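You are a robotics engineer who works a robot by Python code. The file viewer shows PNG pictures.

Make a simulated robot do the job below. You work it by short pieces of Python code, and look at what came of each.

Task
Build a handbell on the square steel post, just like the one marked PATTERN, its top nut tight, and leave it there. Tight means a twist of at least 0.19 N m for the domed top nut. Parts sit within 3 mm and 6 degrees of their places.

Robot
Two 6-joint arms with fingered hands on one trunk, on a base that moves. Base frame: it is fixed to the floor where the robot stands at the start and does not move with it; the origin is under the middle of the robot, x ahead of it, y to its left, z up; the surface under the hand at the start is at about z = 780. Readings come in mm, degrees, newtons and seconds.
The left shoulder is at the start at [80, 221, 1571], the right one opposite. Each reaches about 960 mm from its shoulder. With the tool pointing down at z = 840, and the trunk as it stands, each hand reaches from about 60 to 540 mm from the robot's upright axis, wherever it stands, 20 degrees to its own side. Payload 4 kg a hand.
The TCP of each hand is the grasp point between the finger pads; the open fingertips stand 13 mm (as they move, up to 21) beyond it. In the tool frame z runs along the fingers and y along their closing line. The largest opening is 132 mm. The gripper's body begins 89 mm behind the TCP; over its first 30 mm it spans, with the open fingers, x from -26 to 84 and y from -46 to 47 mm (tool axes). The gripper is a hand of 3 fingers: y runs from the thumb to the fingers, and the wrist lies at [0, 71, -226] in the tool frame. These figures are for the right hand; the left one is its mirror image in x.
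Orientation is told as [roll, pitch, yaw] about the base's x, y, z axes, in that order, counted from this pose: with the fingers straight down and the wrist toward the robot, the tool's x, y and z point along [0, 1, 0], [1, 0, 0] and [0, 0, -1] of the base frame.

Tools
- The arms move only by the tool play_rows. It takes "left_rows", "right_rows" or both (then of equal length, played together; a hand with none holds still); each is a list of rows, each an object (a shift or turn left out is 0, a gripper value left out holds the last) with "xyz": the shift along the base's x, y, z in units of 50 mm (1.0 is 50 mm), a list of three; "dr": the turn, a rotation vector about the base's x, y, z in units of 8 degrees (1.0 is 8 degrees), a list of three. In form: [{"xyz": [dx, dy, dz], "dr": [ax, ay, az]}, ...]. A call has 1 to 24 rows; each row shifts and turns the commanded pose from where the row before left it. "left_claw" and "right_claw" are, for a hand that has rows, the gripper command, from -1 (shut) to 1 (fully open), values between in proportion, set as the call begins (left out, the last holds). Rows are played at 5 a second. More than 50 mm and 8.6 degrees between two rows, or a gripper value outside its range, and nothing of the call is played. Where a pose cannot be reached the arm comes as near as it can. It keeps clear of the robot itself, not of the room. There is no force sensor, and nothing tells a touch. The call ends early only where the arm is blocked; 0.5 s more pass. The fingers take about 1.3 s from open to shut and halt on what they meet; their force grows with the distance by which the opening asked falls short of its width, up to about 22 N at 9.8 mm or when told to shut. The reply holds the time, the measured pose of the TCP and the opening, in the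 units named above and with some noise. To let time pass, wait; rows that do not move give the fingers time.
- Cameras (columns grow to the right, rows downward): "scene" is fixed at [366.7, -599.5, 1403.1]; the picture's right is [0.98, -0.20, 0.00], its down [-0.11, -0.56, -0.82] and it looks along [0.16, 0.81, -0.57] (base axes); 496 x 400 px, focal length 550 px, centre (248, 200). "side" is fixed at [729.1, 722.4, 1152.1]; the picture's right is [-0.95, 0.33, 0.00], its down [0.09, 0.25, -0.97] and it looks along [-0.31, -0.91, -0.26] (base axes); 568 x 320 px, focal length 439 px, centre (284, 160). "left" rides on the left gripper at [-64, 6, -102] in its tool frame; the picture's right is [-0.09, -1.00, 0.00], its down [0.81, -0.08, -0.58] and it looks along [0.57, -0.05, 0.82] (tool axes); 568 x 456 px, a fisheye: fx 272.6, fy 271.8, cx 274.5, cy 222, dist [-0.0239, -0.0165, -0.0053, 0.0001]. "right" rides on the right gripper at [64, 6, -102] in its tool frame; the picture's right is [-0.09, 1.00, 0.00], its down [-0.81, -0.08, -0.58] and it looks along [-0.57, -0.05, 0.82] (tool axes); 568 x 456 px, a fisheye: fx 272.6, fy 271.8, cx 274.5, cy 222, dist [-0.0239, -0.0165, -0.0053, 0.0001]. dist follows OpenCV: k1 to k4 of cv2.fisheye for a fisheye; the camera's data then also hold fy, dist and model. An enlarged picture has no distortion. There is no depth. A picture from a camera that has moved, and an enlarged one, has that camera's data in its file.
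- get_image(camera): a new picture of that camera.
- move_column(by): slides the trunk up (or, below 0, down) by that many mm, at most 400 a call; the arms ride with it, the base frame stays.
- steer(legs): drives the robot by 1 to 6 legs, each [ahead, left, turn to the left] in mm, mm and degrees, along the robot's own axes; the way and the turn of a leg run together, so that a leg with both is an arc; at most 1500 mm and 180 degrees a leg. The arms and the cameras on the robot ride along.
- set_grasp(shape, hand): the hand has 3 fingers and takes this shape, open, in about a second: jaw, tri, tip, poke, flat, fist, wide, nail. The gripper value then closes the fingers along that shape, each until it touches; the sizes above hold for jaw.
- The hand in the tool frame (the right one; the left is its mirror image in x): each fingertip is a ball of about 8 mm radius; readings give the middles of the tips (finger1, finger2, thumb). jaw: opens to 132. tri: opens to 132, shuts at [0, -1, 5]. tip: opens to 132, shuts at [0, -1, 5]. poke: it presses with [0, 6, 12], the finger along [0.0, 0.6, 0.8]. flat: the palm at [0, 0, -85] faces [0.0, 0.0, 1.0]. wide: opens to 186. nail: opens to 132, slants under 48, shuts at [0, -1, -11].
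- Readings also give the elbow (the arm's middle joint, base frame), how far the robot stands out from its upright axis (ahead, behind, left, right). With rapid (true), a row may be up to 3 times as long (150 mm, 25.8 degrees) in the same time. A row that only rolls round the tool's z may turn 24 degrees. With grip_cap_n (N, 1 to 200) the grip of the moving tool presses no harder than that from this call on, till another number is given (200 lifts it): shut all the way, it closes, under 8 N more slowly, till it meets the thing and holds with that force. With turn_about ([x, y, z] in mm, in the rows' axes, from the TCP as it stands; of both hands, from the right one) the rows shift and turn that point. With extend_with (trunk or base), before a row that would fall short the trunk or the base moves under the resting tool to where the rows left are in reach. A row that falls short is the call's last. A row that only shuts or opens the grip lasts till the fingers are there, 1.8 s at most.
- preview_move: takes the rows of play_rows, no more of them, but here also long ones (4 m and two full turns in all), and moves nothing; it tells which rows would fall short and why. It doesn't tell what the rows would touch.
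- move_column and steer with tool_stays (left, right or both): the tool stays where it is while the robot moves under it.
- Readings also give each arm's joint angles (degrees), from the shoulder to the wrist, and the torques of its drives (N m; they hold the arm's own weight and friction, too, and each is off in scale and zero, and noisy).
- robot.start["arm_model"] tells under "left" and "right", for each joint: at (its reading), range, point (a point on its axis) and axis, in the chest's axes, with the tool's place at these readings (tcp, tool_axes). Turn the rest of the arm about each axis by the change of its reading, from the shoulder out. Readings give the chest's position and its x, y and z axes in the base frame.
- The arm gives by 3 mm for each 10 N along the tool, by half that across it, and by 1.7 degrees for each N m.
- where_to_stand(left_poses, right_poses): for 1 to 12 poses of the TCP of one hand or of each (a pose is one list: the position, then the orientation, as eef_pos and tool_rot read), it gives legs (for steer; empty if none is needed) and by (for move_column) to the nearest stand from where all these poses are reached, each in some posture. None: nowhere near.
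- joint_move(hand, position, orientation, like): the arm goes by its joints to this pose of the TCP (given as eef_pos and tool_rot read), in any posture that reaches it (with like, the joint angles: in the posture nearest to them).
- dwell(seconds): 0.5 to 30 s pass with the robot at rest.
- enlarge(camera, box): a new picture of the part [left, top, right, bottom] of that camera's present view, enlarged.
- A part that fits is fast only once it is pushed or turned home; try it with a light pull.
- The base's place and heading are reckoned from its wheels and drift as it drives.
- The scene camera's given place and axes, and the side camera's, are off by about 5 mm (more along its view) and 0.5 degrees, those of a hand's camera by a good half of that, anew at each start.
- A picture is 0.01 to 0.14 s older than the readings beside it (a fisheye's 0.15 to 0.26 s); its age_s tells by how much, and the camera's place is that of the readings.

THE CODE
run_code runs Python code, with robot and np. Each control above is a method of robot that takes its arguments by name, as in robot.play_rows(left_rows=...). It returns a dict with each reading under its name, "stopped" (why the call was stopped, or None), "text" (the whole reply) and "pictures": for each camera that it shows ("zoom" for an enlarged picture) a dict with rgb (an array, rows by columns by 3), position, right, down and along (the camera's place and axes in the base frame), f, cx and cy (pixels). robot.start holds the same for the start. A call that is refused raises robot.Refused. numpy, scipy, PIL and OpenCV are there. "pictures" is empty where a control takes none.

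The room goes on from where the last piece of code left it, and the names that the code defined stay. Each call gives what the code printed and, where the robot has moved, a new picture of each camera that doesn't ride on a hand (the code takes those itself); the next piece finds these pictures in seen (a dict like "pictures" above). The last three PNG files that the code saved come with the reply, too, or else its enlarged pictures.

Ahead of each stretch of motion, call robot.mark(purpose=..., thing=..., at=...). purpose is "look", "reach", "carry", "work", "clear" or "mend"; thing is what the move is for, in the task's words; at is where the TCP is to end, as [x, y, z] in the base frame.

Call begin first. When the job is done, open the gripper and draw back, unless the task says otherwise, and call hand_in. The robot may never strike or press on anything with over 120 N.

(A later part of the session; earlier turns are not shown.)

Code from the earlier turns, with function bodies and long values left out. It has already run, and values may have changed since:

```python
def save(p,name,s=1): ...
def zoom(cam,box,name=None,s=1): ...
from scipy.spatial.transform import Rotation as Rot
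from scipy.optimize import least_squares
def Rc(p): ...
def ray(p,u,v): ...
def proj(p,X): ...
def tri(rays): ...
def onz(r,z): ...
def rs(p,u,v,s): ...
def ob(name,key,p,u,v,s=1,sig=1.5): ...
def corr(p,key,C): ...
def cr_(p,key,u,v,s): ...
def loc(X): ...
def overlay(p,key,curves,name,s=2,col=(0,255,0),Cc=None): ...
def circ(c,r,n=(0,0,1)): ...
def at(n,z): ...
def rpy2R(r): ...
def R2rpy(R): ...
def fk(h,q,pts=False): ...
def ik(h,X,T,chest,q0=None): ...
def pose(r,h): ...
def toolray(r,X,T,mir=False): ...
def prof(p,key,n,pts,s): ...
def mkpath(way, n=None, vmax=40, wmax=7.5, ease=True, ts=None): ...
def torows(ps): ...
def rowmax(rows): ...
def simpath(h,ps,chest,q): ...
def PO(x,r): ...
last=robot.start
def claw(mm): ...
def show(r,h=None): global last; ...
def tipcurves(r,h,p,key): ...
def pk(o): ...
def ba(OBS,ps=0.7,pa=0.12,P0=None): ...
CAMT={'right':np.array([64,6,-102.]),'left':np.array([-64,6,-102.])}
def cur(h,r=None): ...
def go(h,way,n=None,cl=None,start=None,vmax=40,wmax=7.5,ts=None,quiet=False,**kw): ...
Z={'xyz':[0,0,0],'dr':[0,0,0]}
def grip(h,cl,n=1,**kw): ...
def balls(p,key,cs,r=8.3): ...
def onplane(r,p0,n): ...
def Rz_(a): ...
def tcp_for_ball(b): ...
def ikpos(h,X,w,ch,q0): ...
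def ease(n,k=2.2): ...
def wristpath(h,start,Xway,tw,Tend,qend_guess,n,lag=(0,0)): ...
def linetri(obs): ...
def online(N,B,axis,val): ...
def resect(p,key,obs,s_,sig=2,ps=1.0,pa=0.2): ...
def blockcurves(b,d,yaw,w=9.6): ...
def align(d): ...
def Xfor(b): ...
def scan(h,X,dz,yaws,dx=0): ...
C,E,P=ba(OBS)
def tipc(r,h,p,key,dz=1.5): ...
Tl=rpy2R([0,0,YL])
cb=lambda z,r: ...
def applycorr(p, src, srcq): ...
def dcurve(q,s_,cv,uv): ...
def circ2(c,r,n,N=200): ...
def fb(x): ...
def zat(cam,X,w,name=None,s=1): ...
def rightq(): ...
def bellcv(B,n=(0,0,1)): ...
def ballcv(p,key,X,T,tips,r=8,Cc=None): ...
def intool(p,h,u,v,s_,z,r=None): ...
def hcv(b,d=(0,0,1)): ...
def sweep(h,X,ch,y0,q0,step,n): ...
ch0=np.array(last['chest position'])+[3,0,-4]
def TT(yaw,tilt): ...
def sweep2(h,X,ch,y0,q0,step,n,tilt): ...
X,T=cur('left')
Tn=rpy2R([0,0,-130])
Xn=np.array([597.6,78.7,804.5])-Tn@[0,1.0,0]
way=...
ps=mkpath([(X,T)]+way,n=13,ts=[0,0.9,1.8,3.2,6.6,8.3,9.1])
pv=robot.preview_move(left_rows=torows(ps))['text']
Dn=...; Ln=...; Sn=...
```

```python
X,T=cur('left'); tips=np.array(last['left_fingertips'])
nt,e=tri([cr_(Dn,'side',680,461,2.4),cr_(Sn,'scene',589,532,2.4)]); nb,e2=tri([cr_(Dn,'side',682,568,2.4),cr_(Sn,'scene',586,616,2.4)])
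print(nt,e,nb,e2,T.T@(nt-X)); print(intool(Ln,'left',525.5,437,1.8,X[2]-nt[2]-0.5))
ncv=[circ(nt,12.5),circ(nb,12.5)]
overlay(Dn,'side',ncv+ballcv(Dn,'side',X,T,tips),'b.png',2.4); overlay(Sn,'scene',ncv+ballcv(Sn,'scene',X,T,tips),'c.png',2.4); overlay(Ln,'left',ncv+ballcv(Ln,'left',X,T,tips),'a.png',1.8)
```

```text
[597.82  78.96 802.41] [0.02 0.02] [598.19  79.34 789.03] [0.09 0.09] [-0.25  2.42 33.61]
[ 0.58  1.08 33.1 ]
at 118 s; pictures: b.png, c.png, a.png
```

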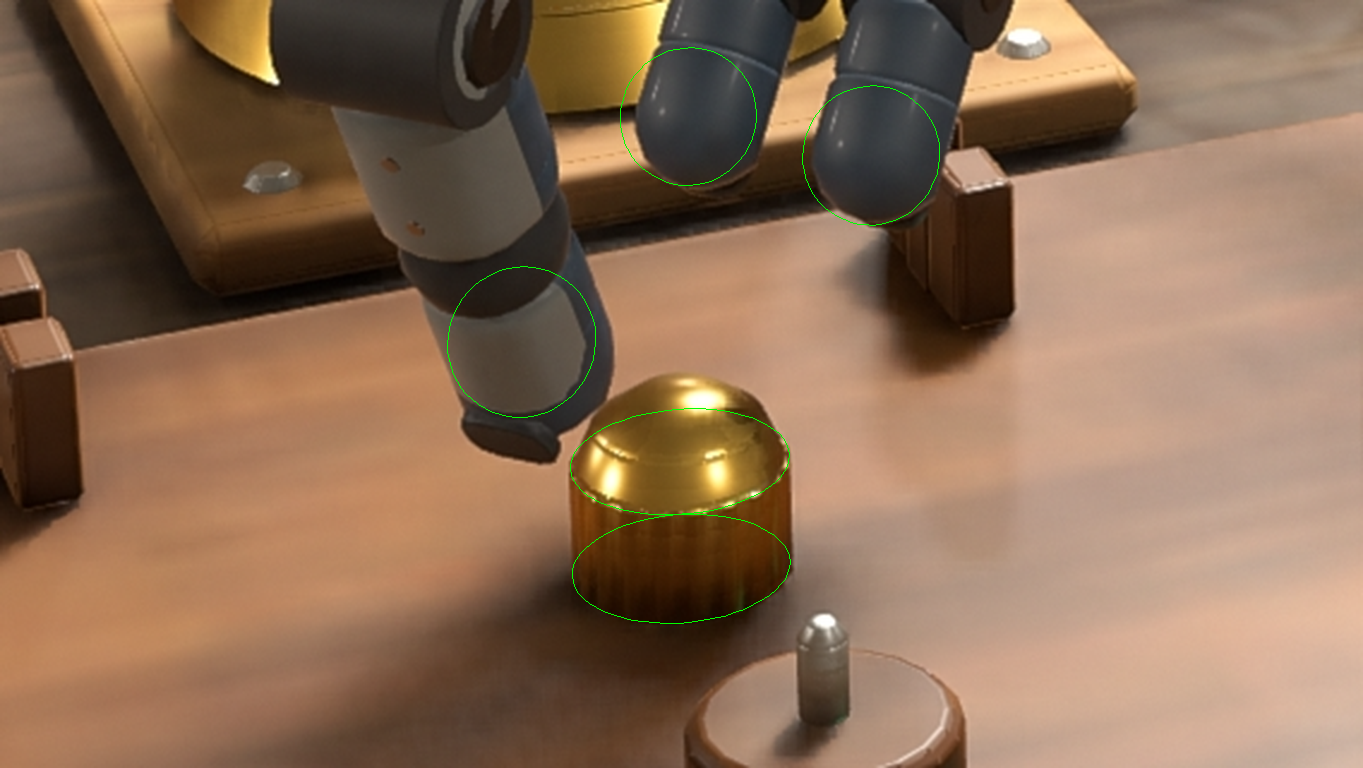

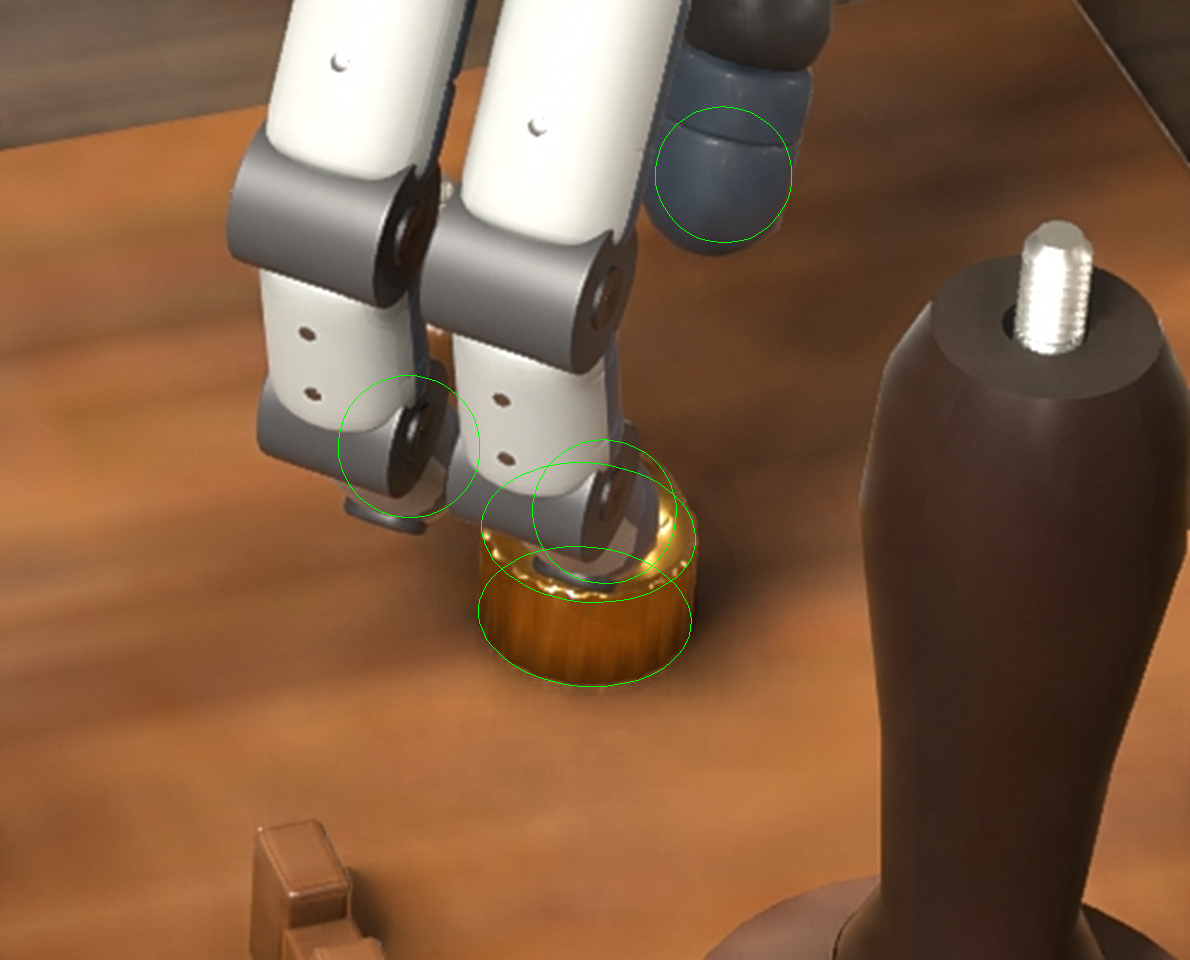

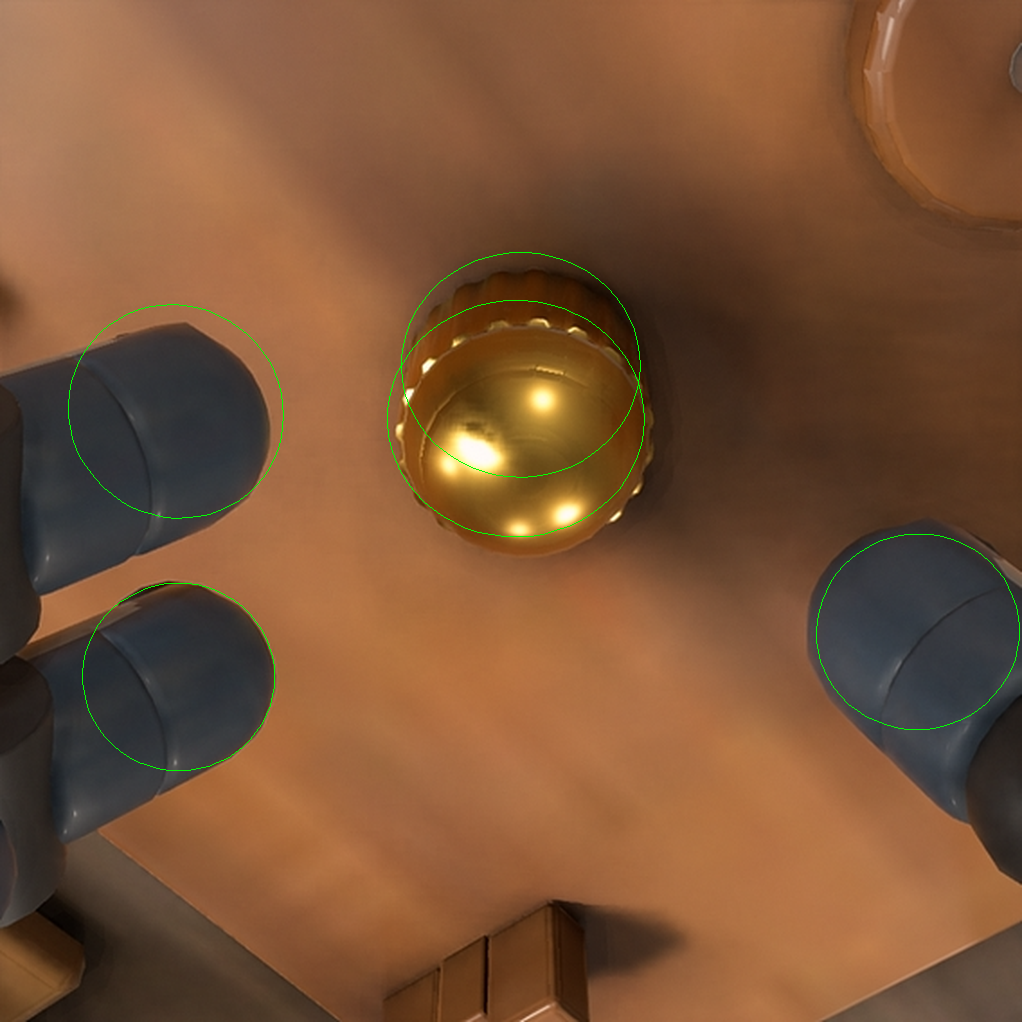

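```python
X1=X+T@[0.3,-0.2,31.6]
r=go('left',[(X1,Tn)],n=4,start=(X,T),cl=claw(33))
X,T=cur('left'); tips=np.array(last['left_fingertips']); print(X,T.T@(nt-X))
Ln=zoom('left',[190,140,360,310]); Dn=zat('side',[597.6,78.7,805],95)
Xc=np.array(Ln['position'])-T@CAMT['left']
overlay(Dn,'side',ncv+ballcv(Dn,'side',X,T,tips),'b.png',2.4); overlay(Ln,'left',[circ(Xc+T@[0.3,1.5,2],12.5),circ(Xc+T@[0.3,1.5,15.4],12.5)]+ballcv(Ln,'left',Xc,T,tips),'a.png',1.8)
```

```text
(np.float64(11.679021026443406), np.float64(0.1382268553377798), 4)
t 119.1 stopped None chest [2.3, -0.5, 1441.8] base [1.6, 1.1, -0.1]
left [601.1, 79.3, 804.8] [-0.2, -0.2, -129.9] gap 33.5 [[-11.9, 24.2, 4.9], [12.2, 23.9, 4.4], [0.2, -24.9, 3.6]] 
   q [-22.3, 22.2, 0.0, 61.3, -39.5, -73.7, -99.4] tau [-0.14, 16.63, -0.23, 6.56, -0.56, 0.26, -0.03]
[600.17  79.7  804.78] [-1.32  2.07  2.38]
at 119 s; pictures: scene, side, b.png, a.png
```

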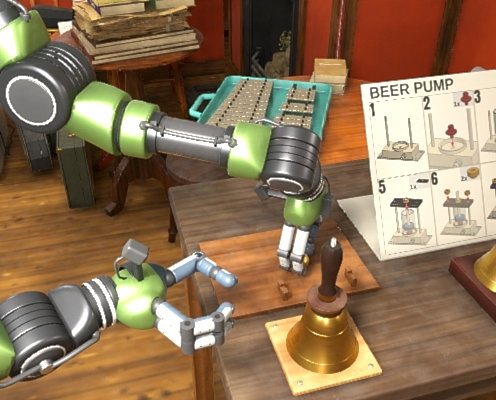

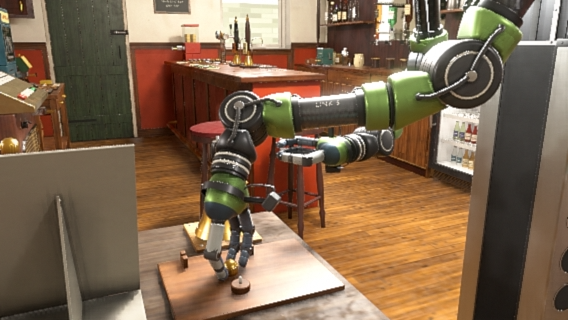

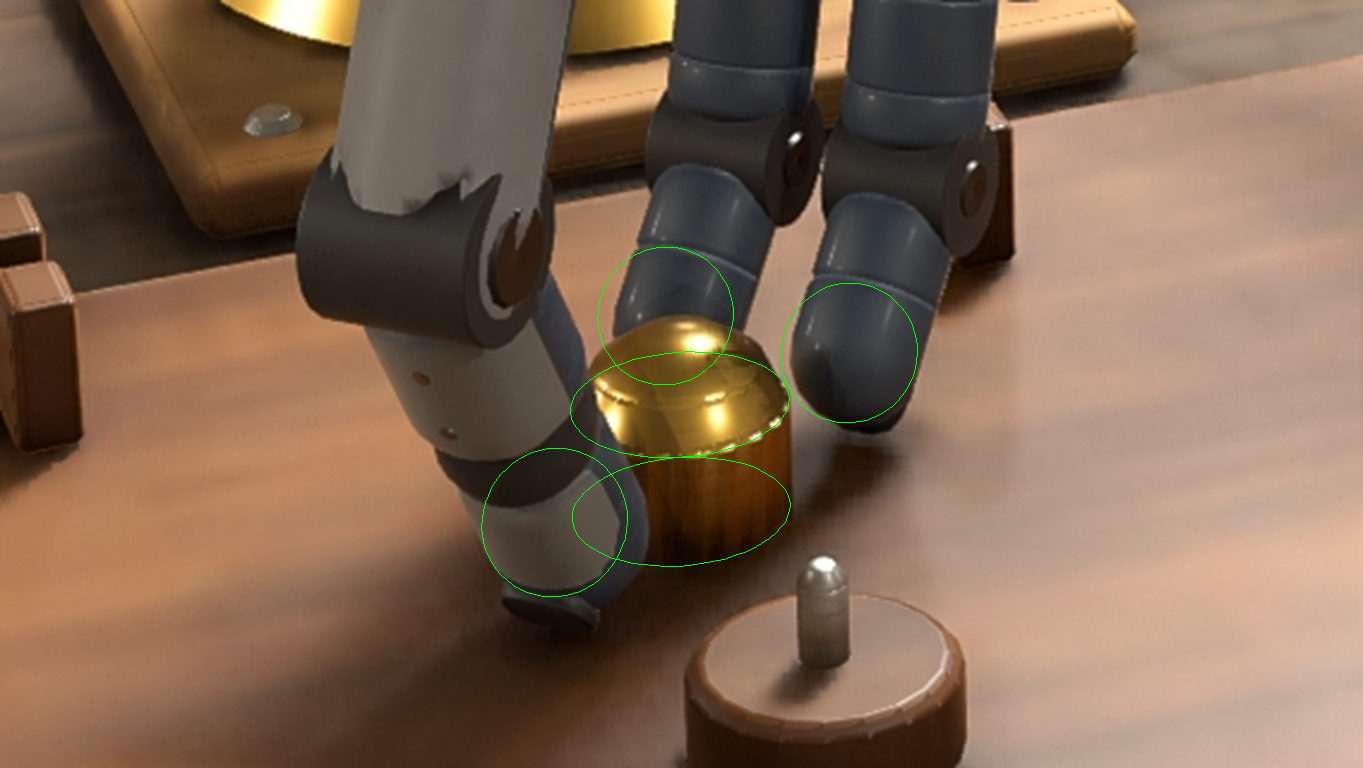

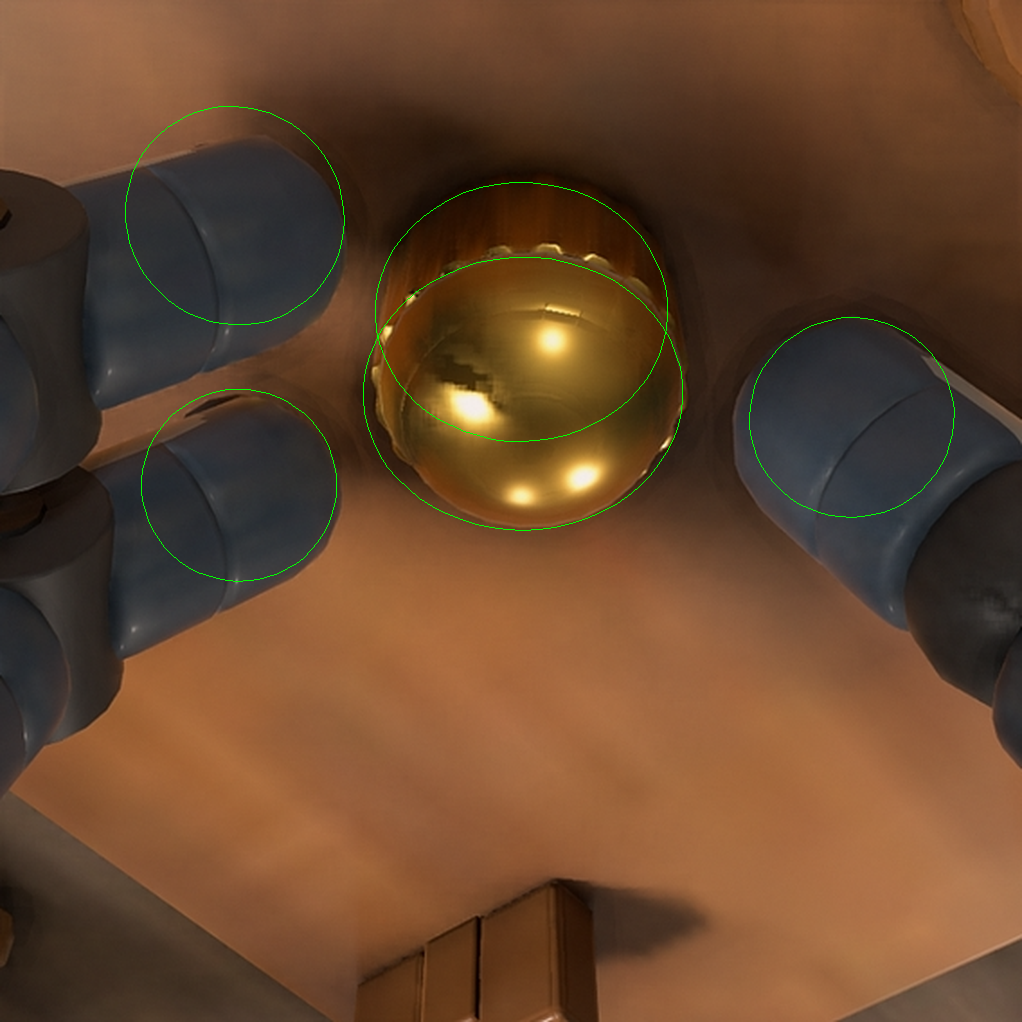

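```python
d=T@[-0.4,-0.3,0.8]
r=robot.play_rows(left_rows=[{'xyz':[float(v) for v in d/50]},Z,Z,Z,Z],left_claw=-1,grip_cap_n=6); show(r,'left')
robot.mark(purpose='carry',thing='domed top nut',at=[581.0,-92.0,997.0])
r=robot.play_rows(left_rows=[Z]+[{'xyz':[0,0,v/50]} for v in (4,8,8,8)],left_claw=-1,grip_cap_n=12); show(r,'left')
Ln=zoom('left',[190,140,360,310],'a.png',1.8); Dn=zat('side',[597.6,78.7,825],95,'b.png',2.4); Sn=zat('scene',[597.6,78.7,825],83,'c.png',2.4)
```

```text
t 121.8 stopped None chest [2.0, -0.4, 1441.8] base [1.6, 1.1, -0.1]
left [600.4, 78.4, 804.5] [-0.1, -0.1, -129.8] gap 18.4 [[-12.2, 17.4, 5.2], [12.2, 16.0, 4.5], [0.2, -16.5, 4.2]] 
   q [-22.4, 22.2, 0.0, 61.1, -39.6, -73.6, -99.1] tau [-0.13, 15.37, -0.35, 6.14, -0.07, 0.11, 0.01]
t 123.4 stopped None chest [2.3, -0.5, 1441.8] base [1.6, 1.1, -0.1]
left [600.2, 79.6, 831.1] [-0.1, -0.2, -129.9] gap 17.2 [[-12.2, 17.4, 5.2], [12.0, 15.2, 4.8], [0.1, -16.7, 2.9]] 
   q [-22.3, 21.3, 0.0, 67.0, -38.7, -77.5, -102.5] tau [-0.41, 15.71, -0.29, 7.49, -0.48, 0.1, -0.09]
at 123 s; pictures: scene, side, a.png, b.png, c.png
```

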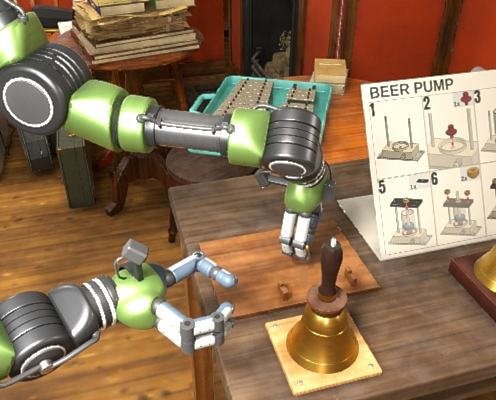

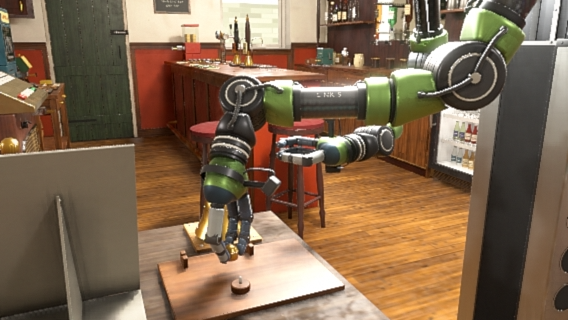

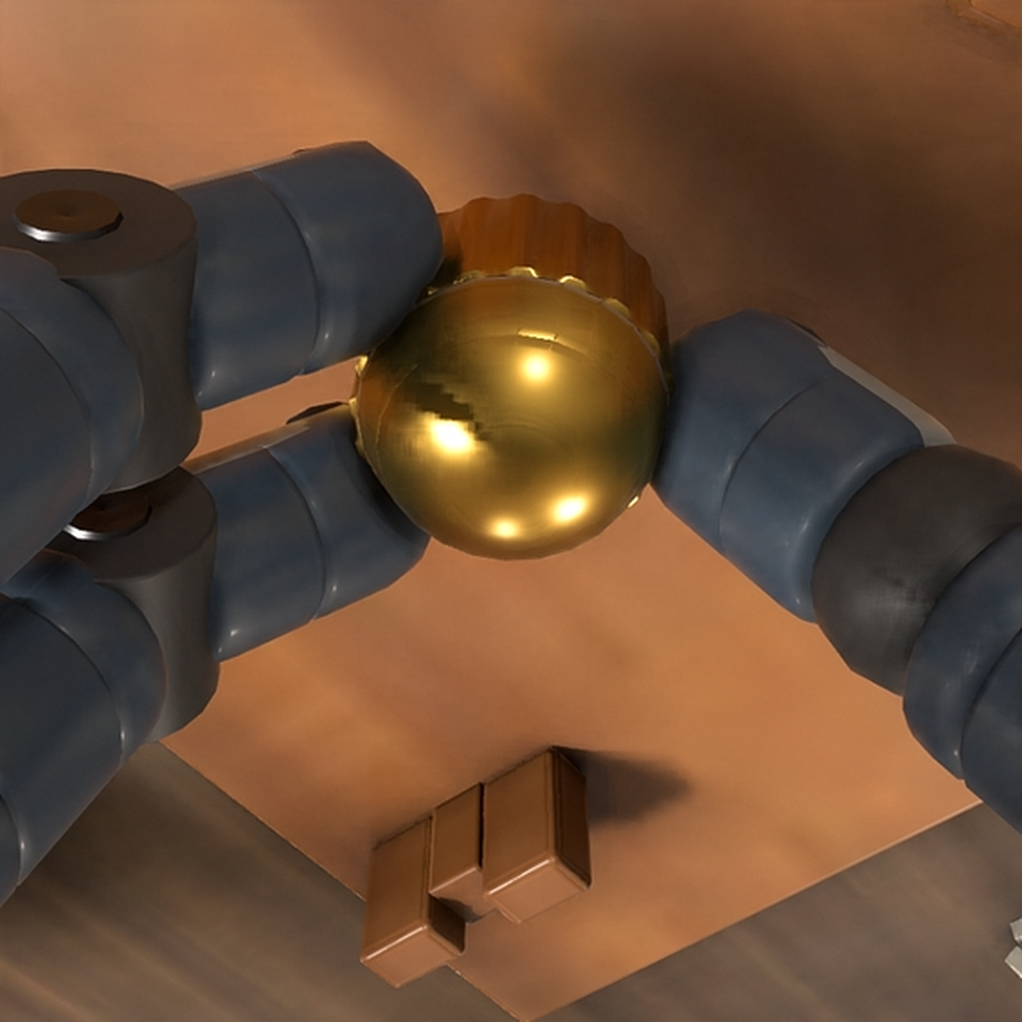

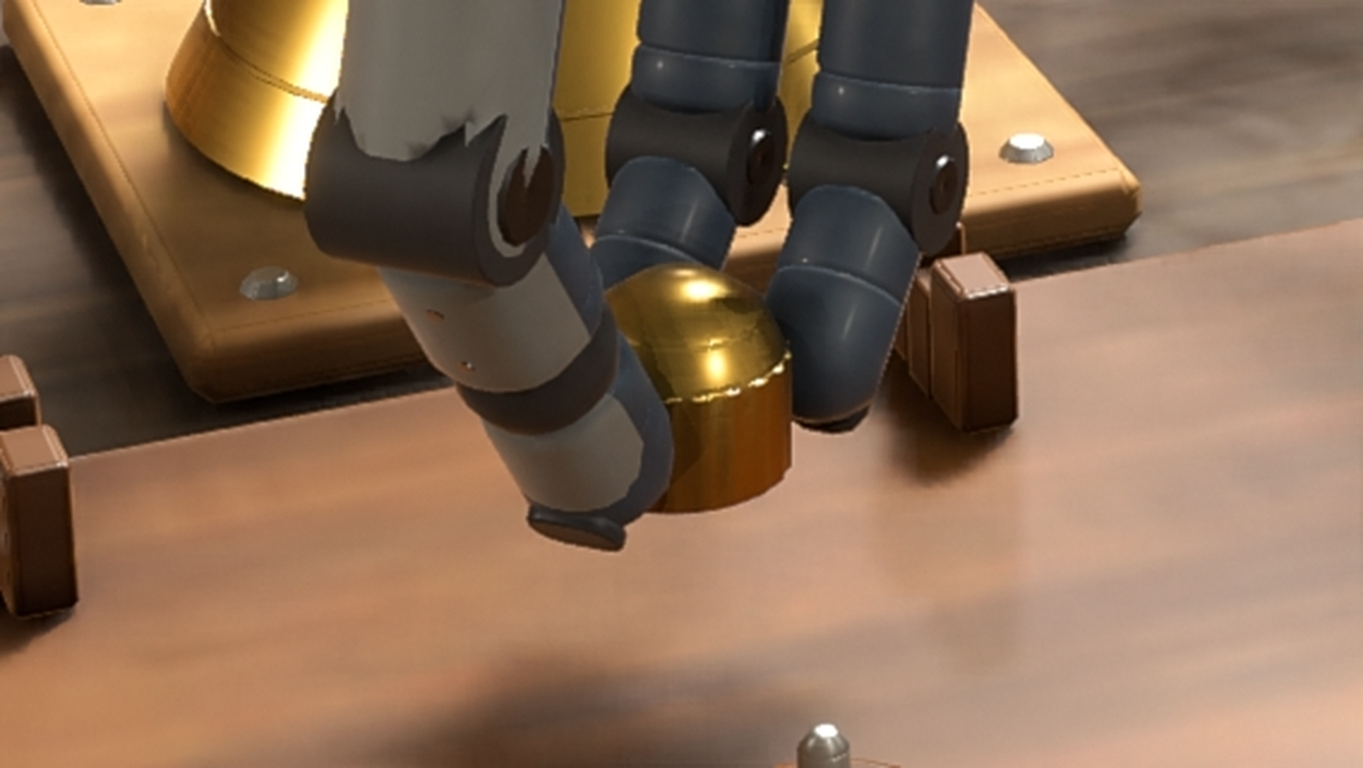

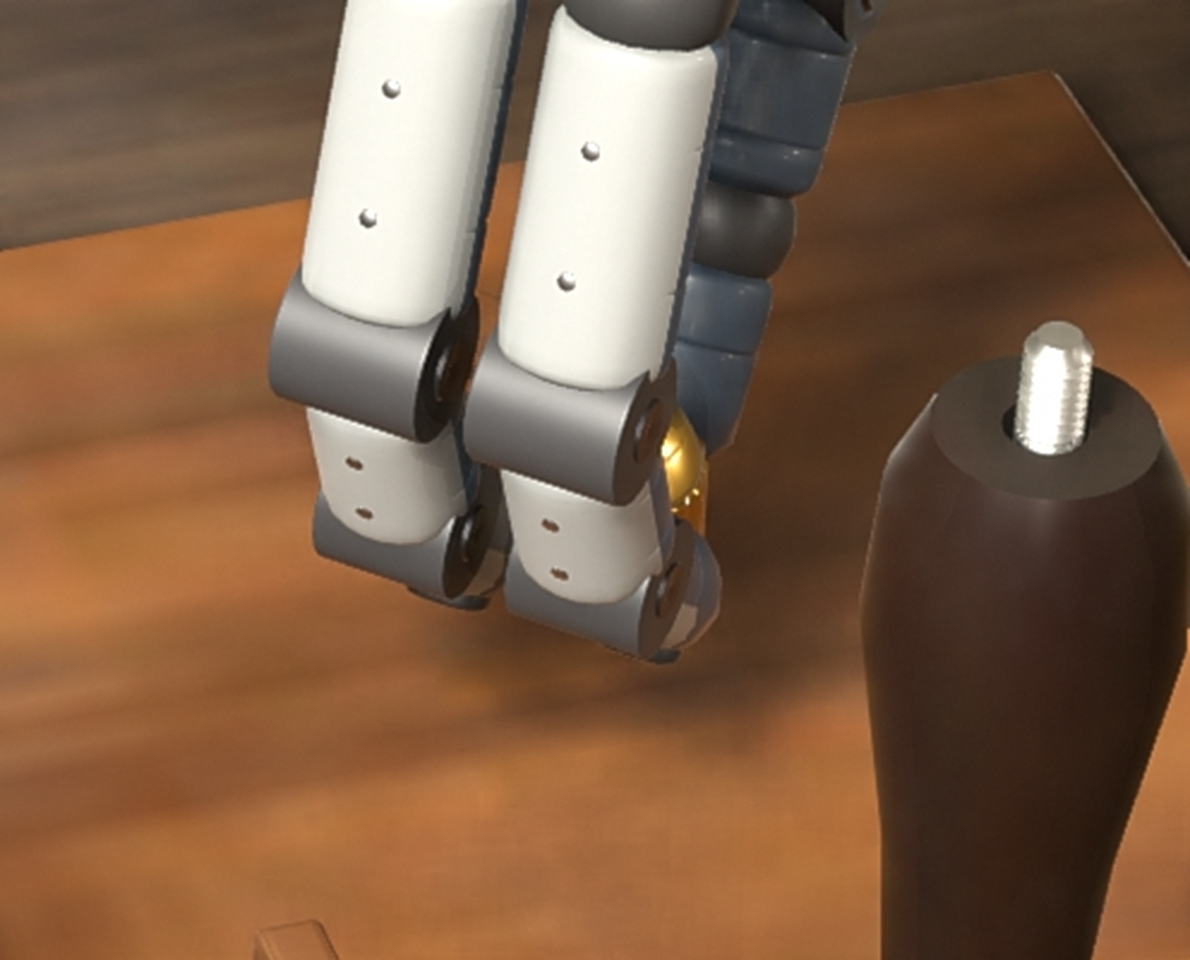

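```python
X,T=cur('left'); Xc=np.array(Ln['position'])-T@CAMT['left']
Lq=corr(Ln,'left',C)
top=[(355,420),(362,367),(440,290),(480,273),(522,267),(572,276),(617,298),(652,335),(675,395),(636,501)]
bot=[(445,213),(480,197),(525,194),(570,203),(612,223),(648,260),(666,310)]
def fn(x):
    n=T@np.r_[x[3:5],-1]; n/=np.linalg.norm(n); c=Xc+T@x[:3]
    return np.r_[dcurve(Lq,1.8,circ2(c,12.55,n),np.array(top,float)),dcurve(Lq,1.8,circ2(c-n*13.4,12.55,n),np.array(bot,float)),(x[2]-1.2)*3]
s_=least_squares(fn,[0,1.5,1.5,0,0]); print(s_.x.round(2),np.degrees(s_.x[3:5]),s_.fun.round(1))
r=robot.move_column(by=90,tool_stays='right'); show(r)
```

```text
[ 0.76  1.88  1.02 -0.    0.02] [-0.21  1.22] [-1.6 -0.1  4.3  0.4 -2.3 -1.8 -1.4  1.4  2.4 -0.9  1.4 -1.6 -0.3  0.6 -0.5 -0.8 -0.3 -0.5]
t 125.4 stopped None chest [1.3, -1.2, 1528.4] base [1.6, 1.1, -0.1]
left [600.8, 78.8, 920.7] [-0.1, -0.2, -129.9] gap 17.2 [[-12.2, 17.4, 5.2], [12.0, 15.2, 4.8], [0.1, -15.9, 3.3]] 
   q [-22.4, 21.2, 0.0, 67.7, -38.6, -77.9, -102.8] tau [0.41, 15.87, -0.66, 6.51, -0.44, 0.1, -0.09]
right [454.1, -122.0, 933.4] [89.0, -0.6, -103.6] gap 44.3 [[12.1, 30.4, -10.8], [-11.8, 30.5, -10.7], [-0.6, -30.5, -12.2]] 
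   q [-31.7, -20.9, 0.0, 76.1, 9.3, 34.2, 82.5] tau [-0.13, 1.09, 0.45, 5.2, -0.18, 1.11, -0.16]
at 125 s; pictures: scene, side
```

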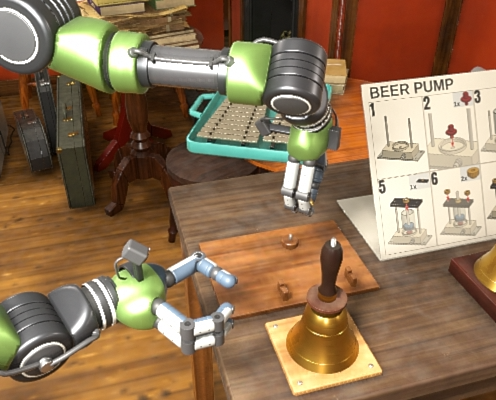

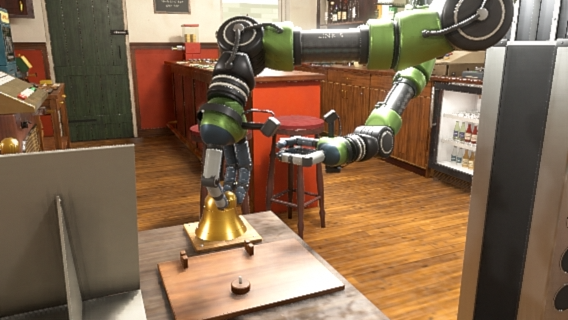

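```python
nbt=np.array([0.8,1.6,14.4])
X,T=cur('left')
Ts=rpy2R([0,0,-94])
Xa=np.r_[580.2,-93.5,990.0]-Ts@nbt
way=[(np.array([595,30,980.]),rpy2R([0,0,-118])),(np.array([586,-45,1014.]),rpy2R([0,0,-103])),(Xa+[0,3,7],rpy2R([0,0,-95])),(Xa,Ts)]
ps=mkpath([(X,T)]+way,n=12,ts=[0,2.4,5,7,7.9]); print(np.array([p[0] for p in ps]).round(0)); print(rowmax(torows(ps)))
pv=robot.preview_move(left_rows=torows(ps)+[{'dr':[0,0,-12/8]}]*9)['text']; print(pv)
if pv.startswith('every row'):
    r=robot.play_rows(left_rows=torows(ps)); show(r,'left')
    Dn=zat('side',[580,-94,990],95,'b.png',2.4); Rn=zat('right',[580,-94,990],80,'a.png',1.8); Ln=zoom('left',[190,110,360,280],'c.png',1.8)
    print(cur('left')[0])
```

```text
[[ 600.   79.  920.]
 [ 600.   75.  927.]
 [ 599.   64.  945.]
 [ 597.   47.  965.]
 [ 595.   30.  980.]
 [ 593.    8.  994.]
 [ 590.  -16. 1007.]
 [ 587.  -39. 1014.]
 [ 584.  -60. 1014.]
 [ 581.  -80. 1013.]
 [ 580.  -89. 1011.]
 [ 580.  -92. 1007.]
 [ 580.  -92. 1004.]]
(np.float64(27.25697094194518), np.float64(4.516632016632017), 12)
every row is in reach
left fingertips at the last pose, as now bent (base frame): [[568.0, -74.0, 1001.0], [561.0, -97.0, 1001.0], [594.0, -97.0, 1003.0]]
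t 129.1 stopped None chest [2.7, -1.6, 1528.4] base [1.6, 1.1, -0.1]
left [578.4, -91.5, 1006.7] [-0.2, 0.3, -93.9] gap 17.1 [[-12.0, 16.4, 4.9], [12.0, 15.2, 4.8], [-0.7, -16.4, 2.9]] 
   q [-37.8, 42.8, 0.0, 45.9, -34.7, -110.1, -62.1] tau [0.23, 22.07, -0.65, 6.23, -0.41, -0.19, 0.06]
[ 577.92  -91.1  1006.21]
at 129 s; pictures: scene, side, b.png, a.png, c.png
```

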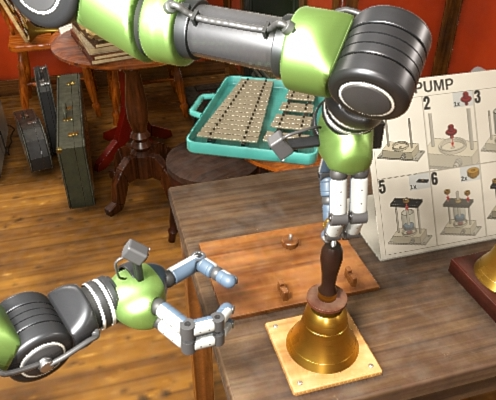

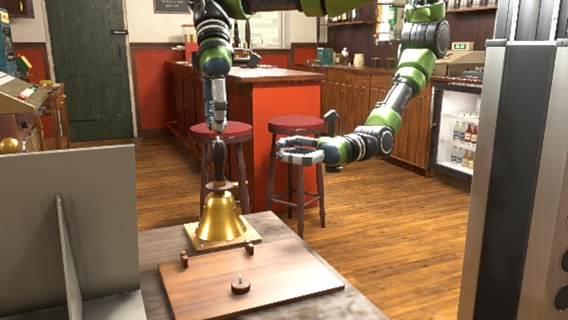

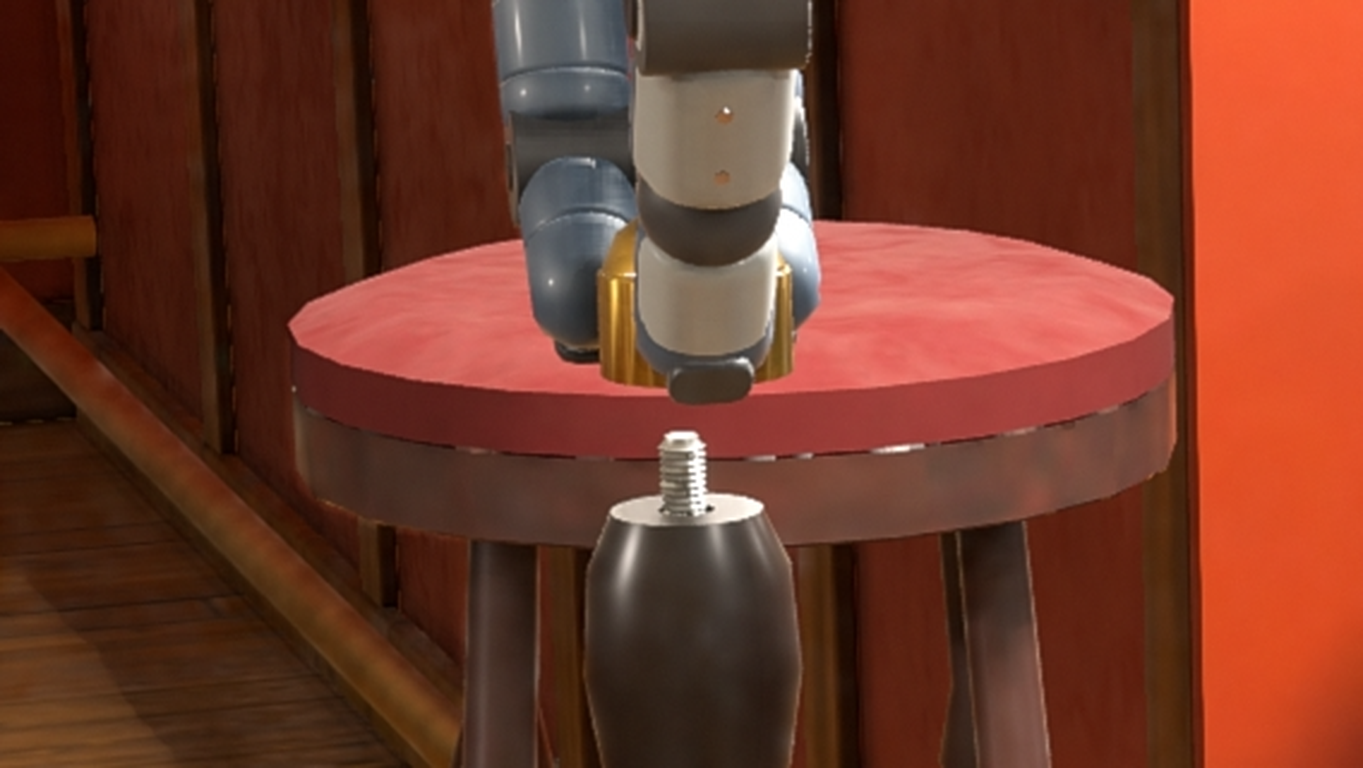

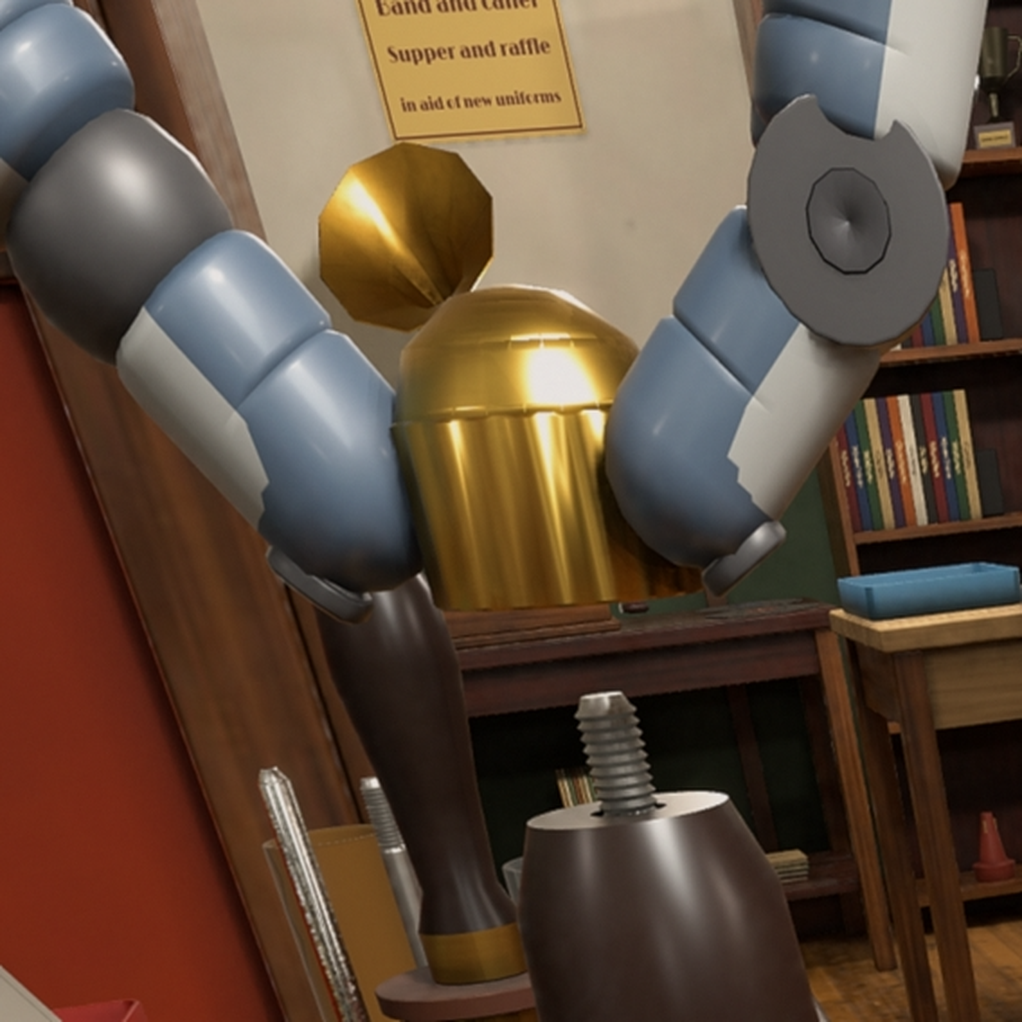

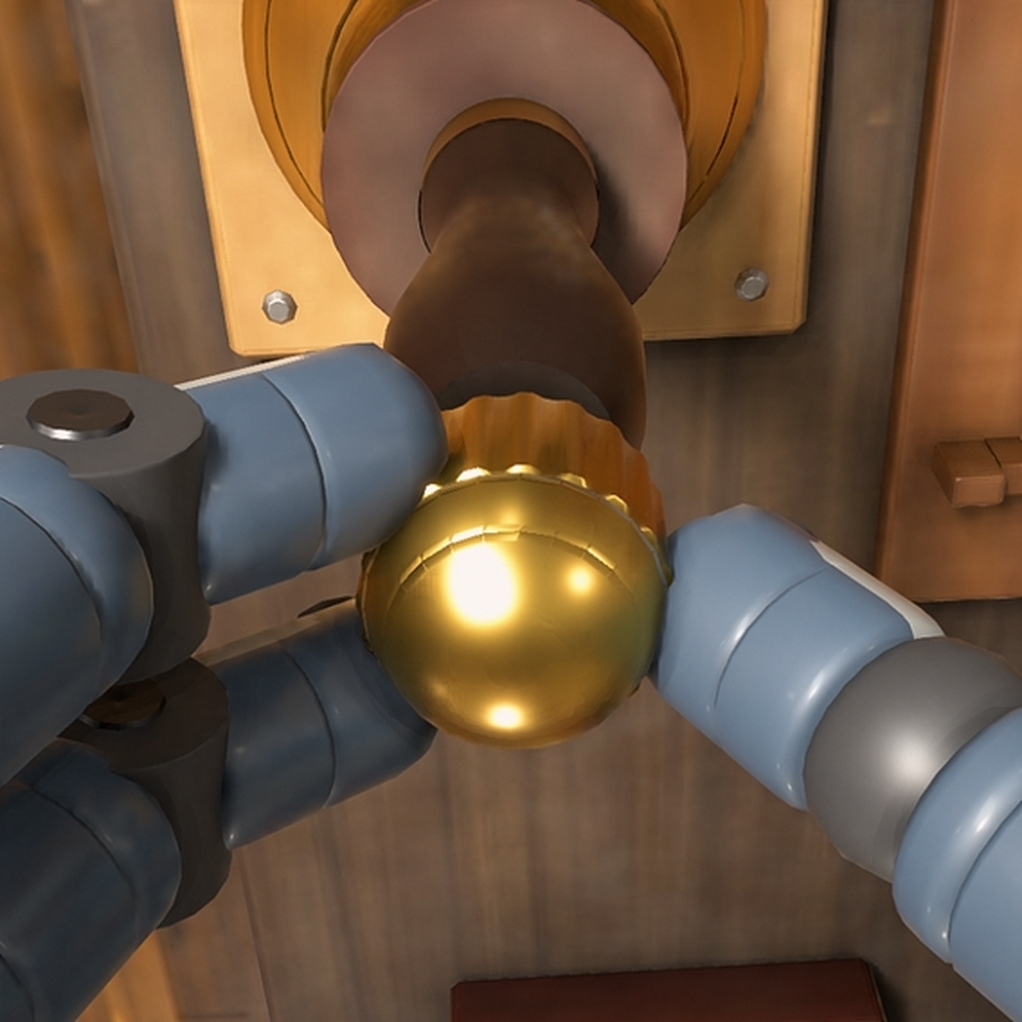

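```python
nb,e1=tri([cr_(Dn,'side',697,371,2.4),cr_(Rn,'right',570,597,1.8)])
t1,e2=tri([cr_(Dn,'side',680,435,2.4),cr_(Rn,'right',601,695,1.8)])
hT,e3=tri([cr_(Dn,'side',686,510,2.4),cr_(Rn,'right',627,810,1.8)])
print(nb,e1,t1,e2,hT,e3,nb-t1)
def ncv_(b,d=(0,0,1)):
    d=np.array(d,float); return [circ(b,12.55,d),circ(b+d*13.4,12.55,d),[b-d*20,b+d*24]]
cv=ncv_(nb)+[circ(hT,9.7),circ(t1,2)]
overlay(Dn,'side',cv,'b.png',2.4); overlay(Rn,'right',cv,'a.png',1.8)
```

```text
[577.74 -92.99 991.34] [0.48 0.48] [580.25 -93.45 982.95] [0.31 0.31] [579.87 -93.23 972.91] [0.21 0.21] [-2.51  0.45  8.38]
at 129 s; pictures: b.png, a.png
```

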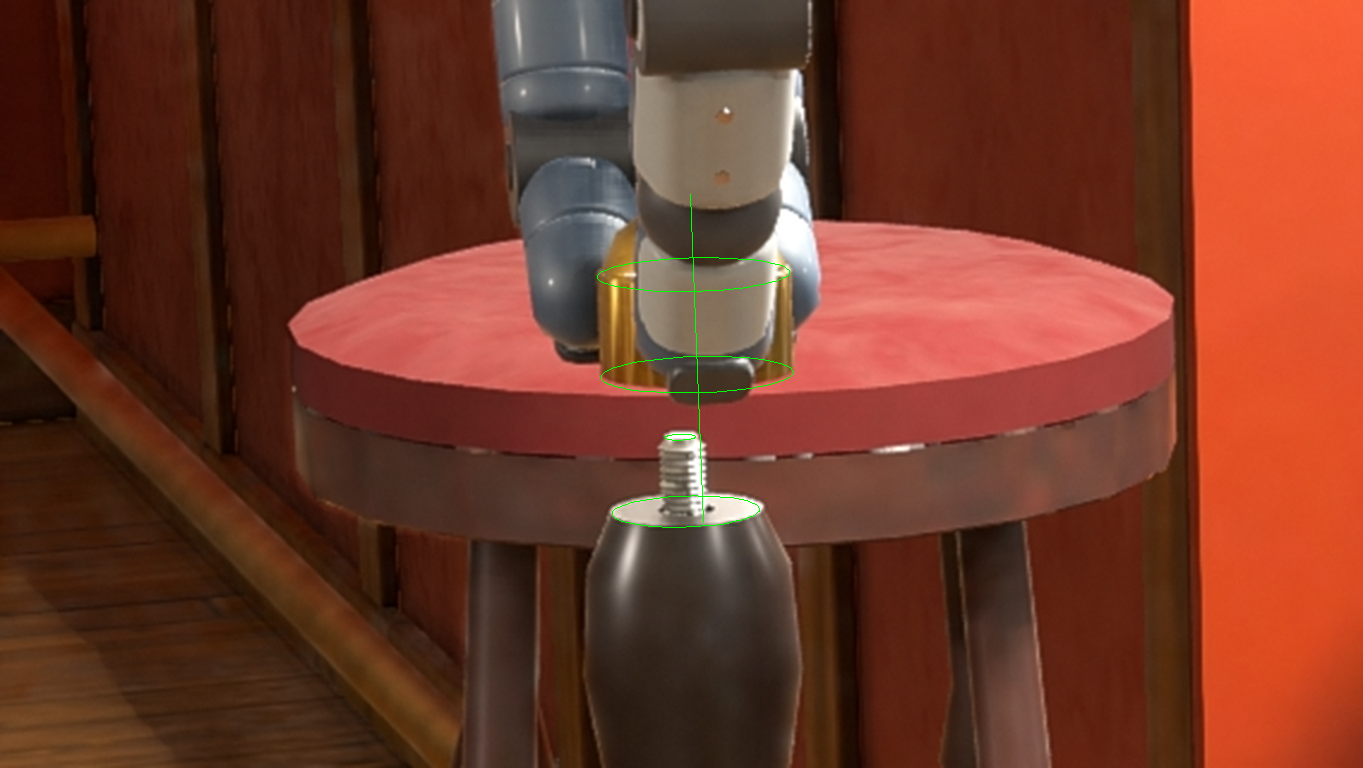

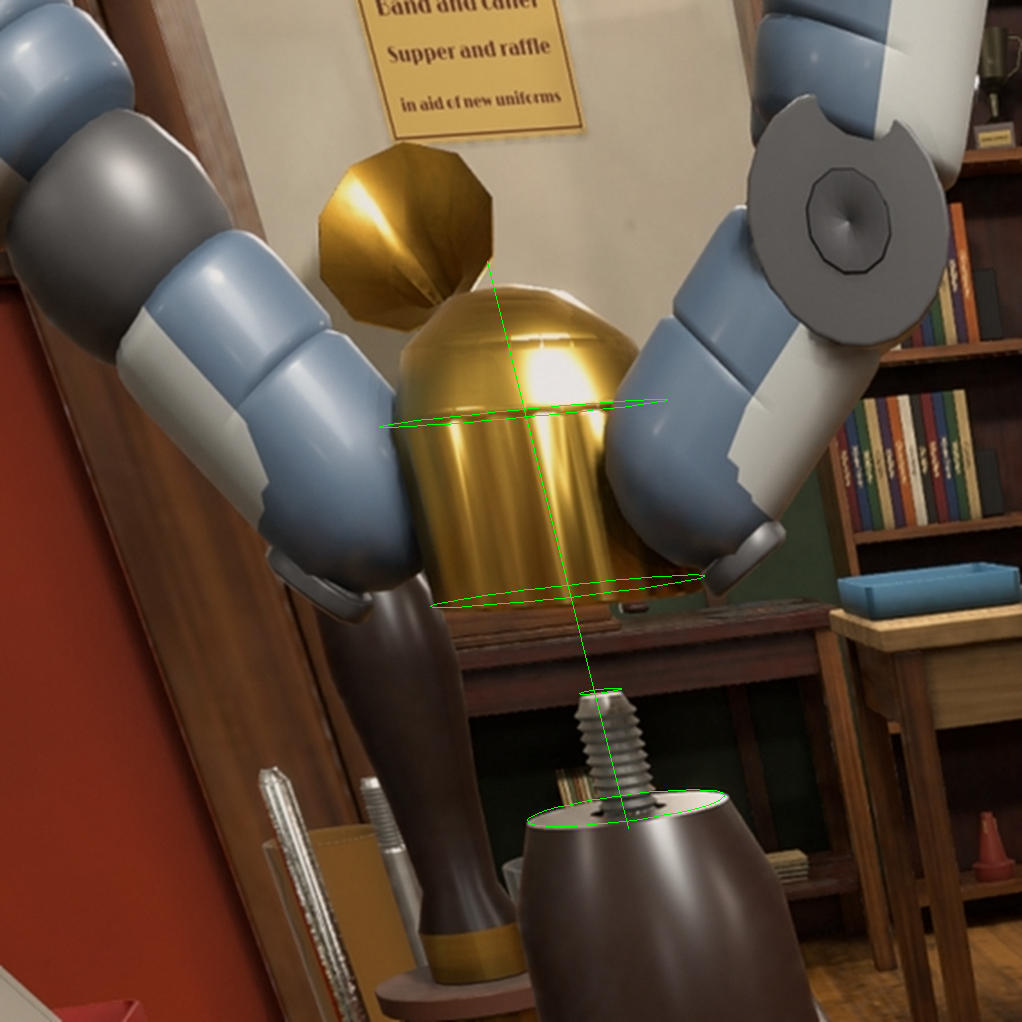

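```python
X,T=cur('left')
A=align(np.array([0,np.radians(-1.9),1]))
tgt=np.array([t1[0],t1[1],t1[2]+1.8])
X1=tgt+A@(X-nb); T1=A@T; print(X1-X,R2rpy(T1))
r=go('left',[(X1,T1)],n=3,start=(X,T))
Dn=zat('side',[580,-94,990],95); Rn=zat('right',[580,-94,990],80)
cv=ncv_(tgt)+[circ(hT,9.7),circ(t1,2)]
overlay(Dn,'side',cv,'b.png',2.4); overlay(Rn,'right',cv,'a.png',1.8); print(cur('left')[0])
```

```text
[ 2.51  0.04 -6.65] [ -0.07  -1.59 -93.9 ]
(np.float64(3.9233108060765574), np.float64(1.0478918632837635), 3)
t 130.2 stopped None chest [2.7, -1.6, 1528.4] base [1.6, 1.1, -0.1]
left [581.9, -90.8, 999.4] [-0.1, -1.5, -93.8] gap 17.1 [[-12.0, 16.4, 4.9], [12.0, 15.2, 4.8], [-0.7, -16.4, 2.9]] 
   q [-37.1, 42.5, 0.0, 45.5, -33.2, -108.3, -61.8] tau [0.84, 21.55, -1.04, 6.47, -0.33, -0.09, -0.03]
[581.15 -90.41 998.88]
at 130 s; pictures: scene, side, b.png, a.png
```

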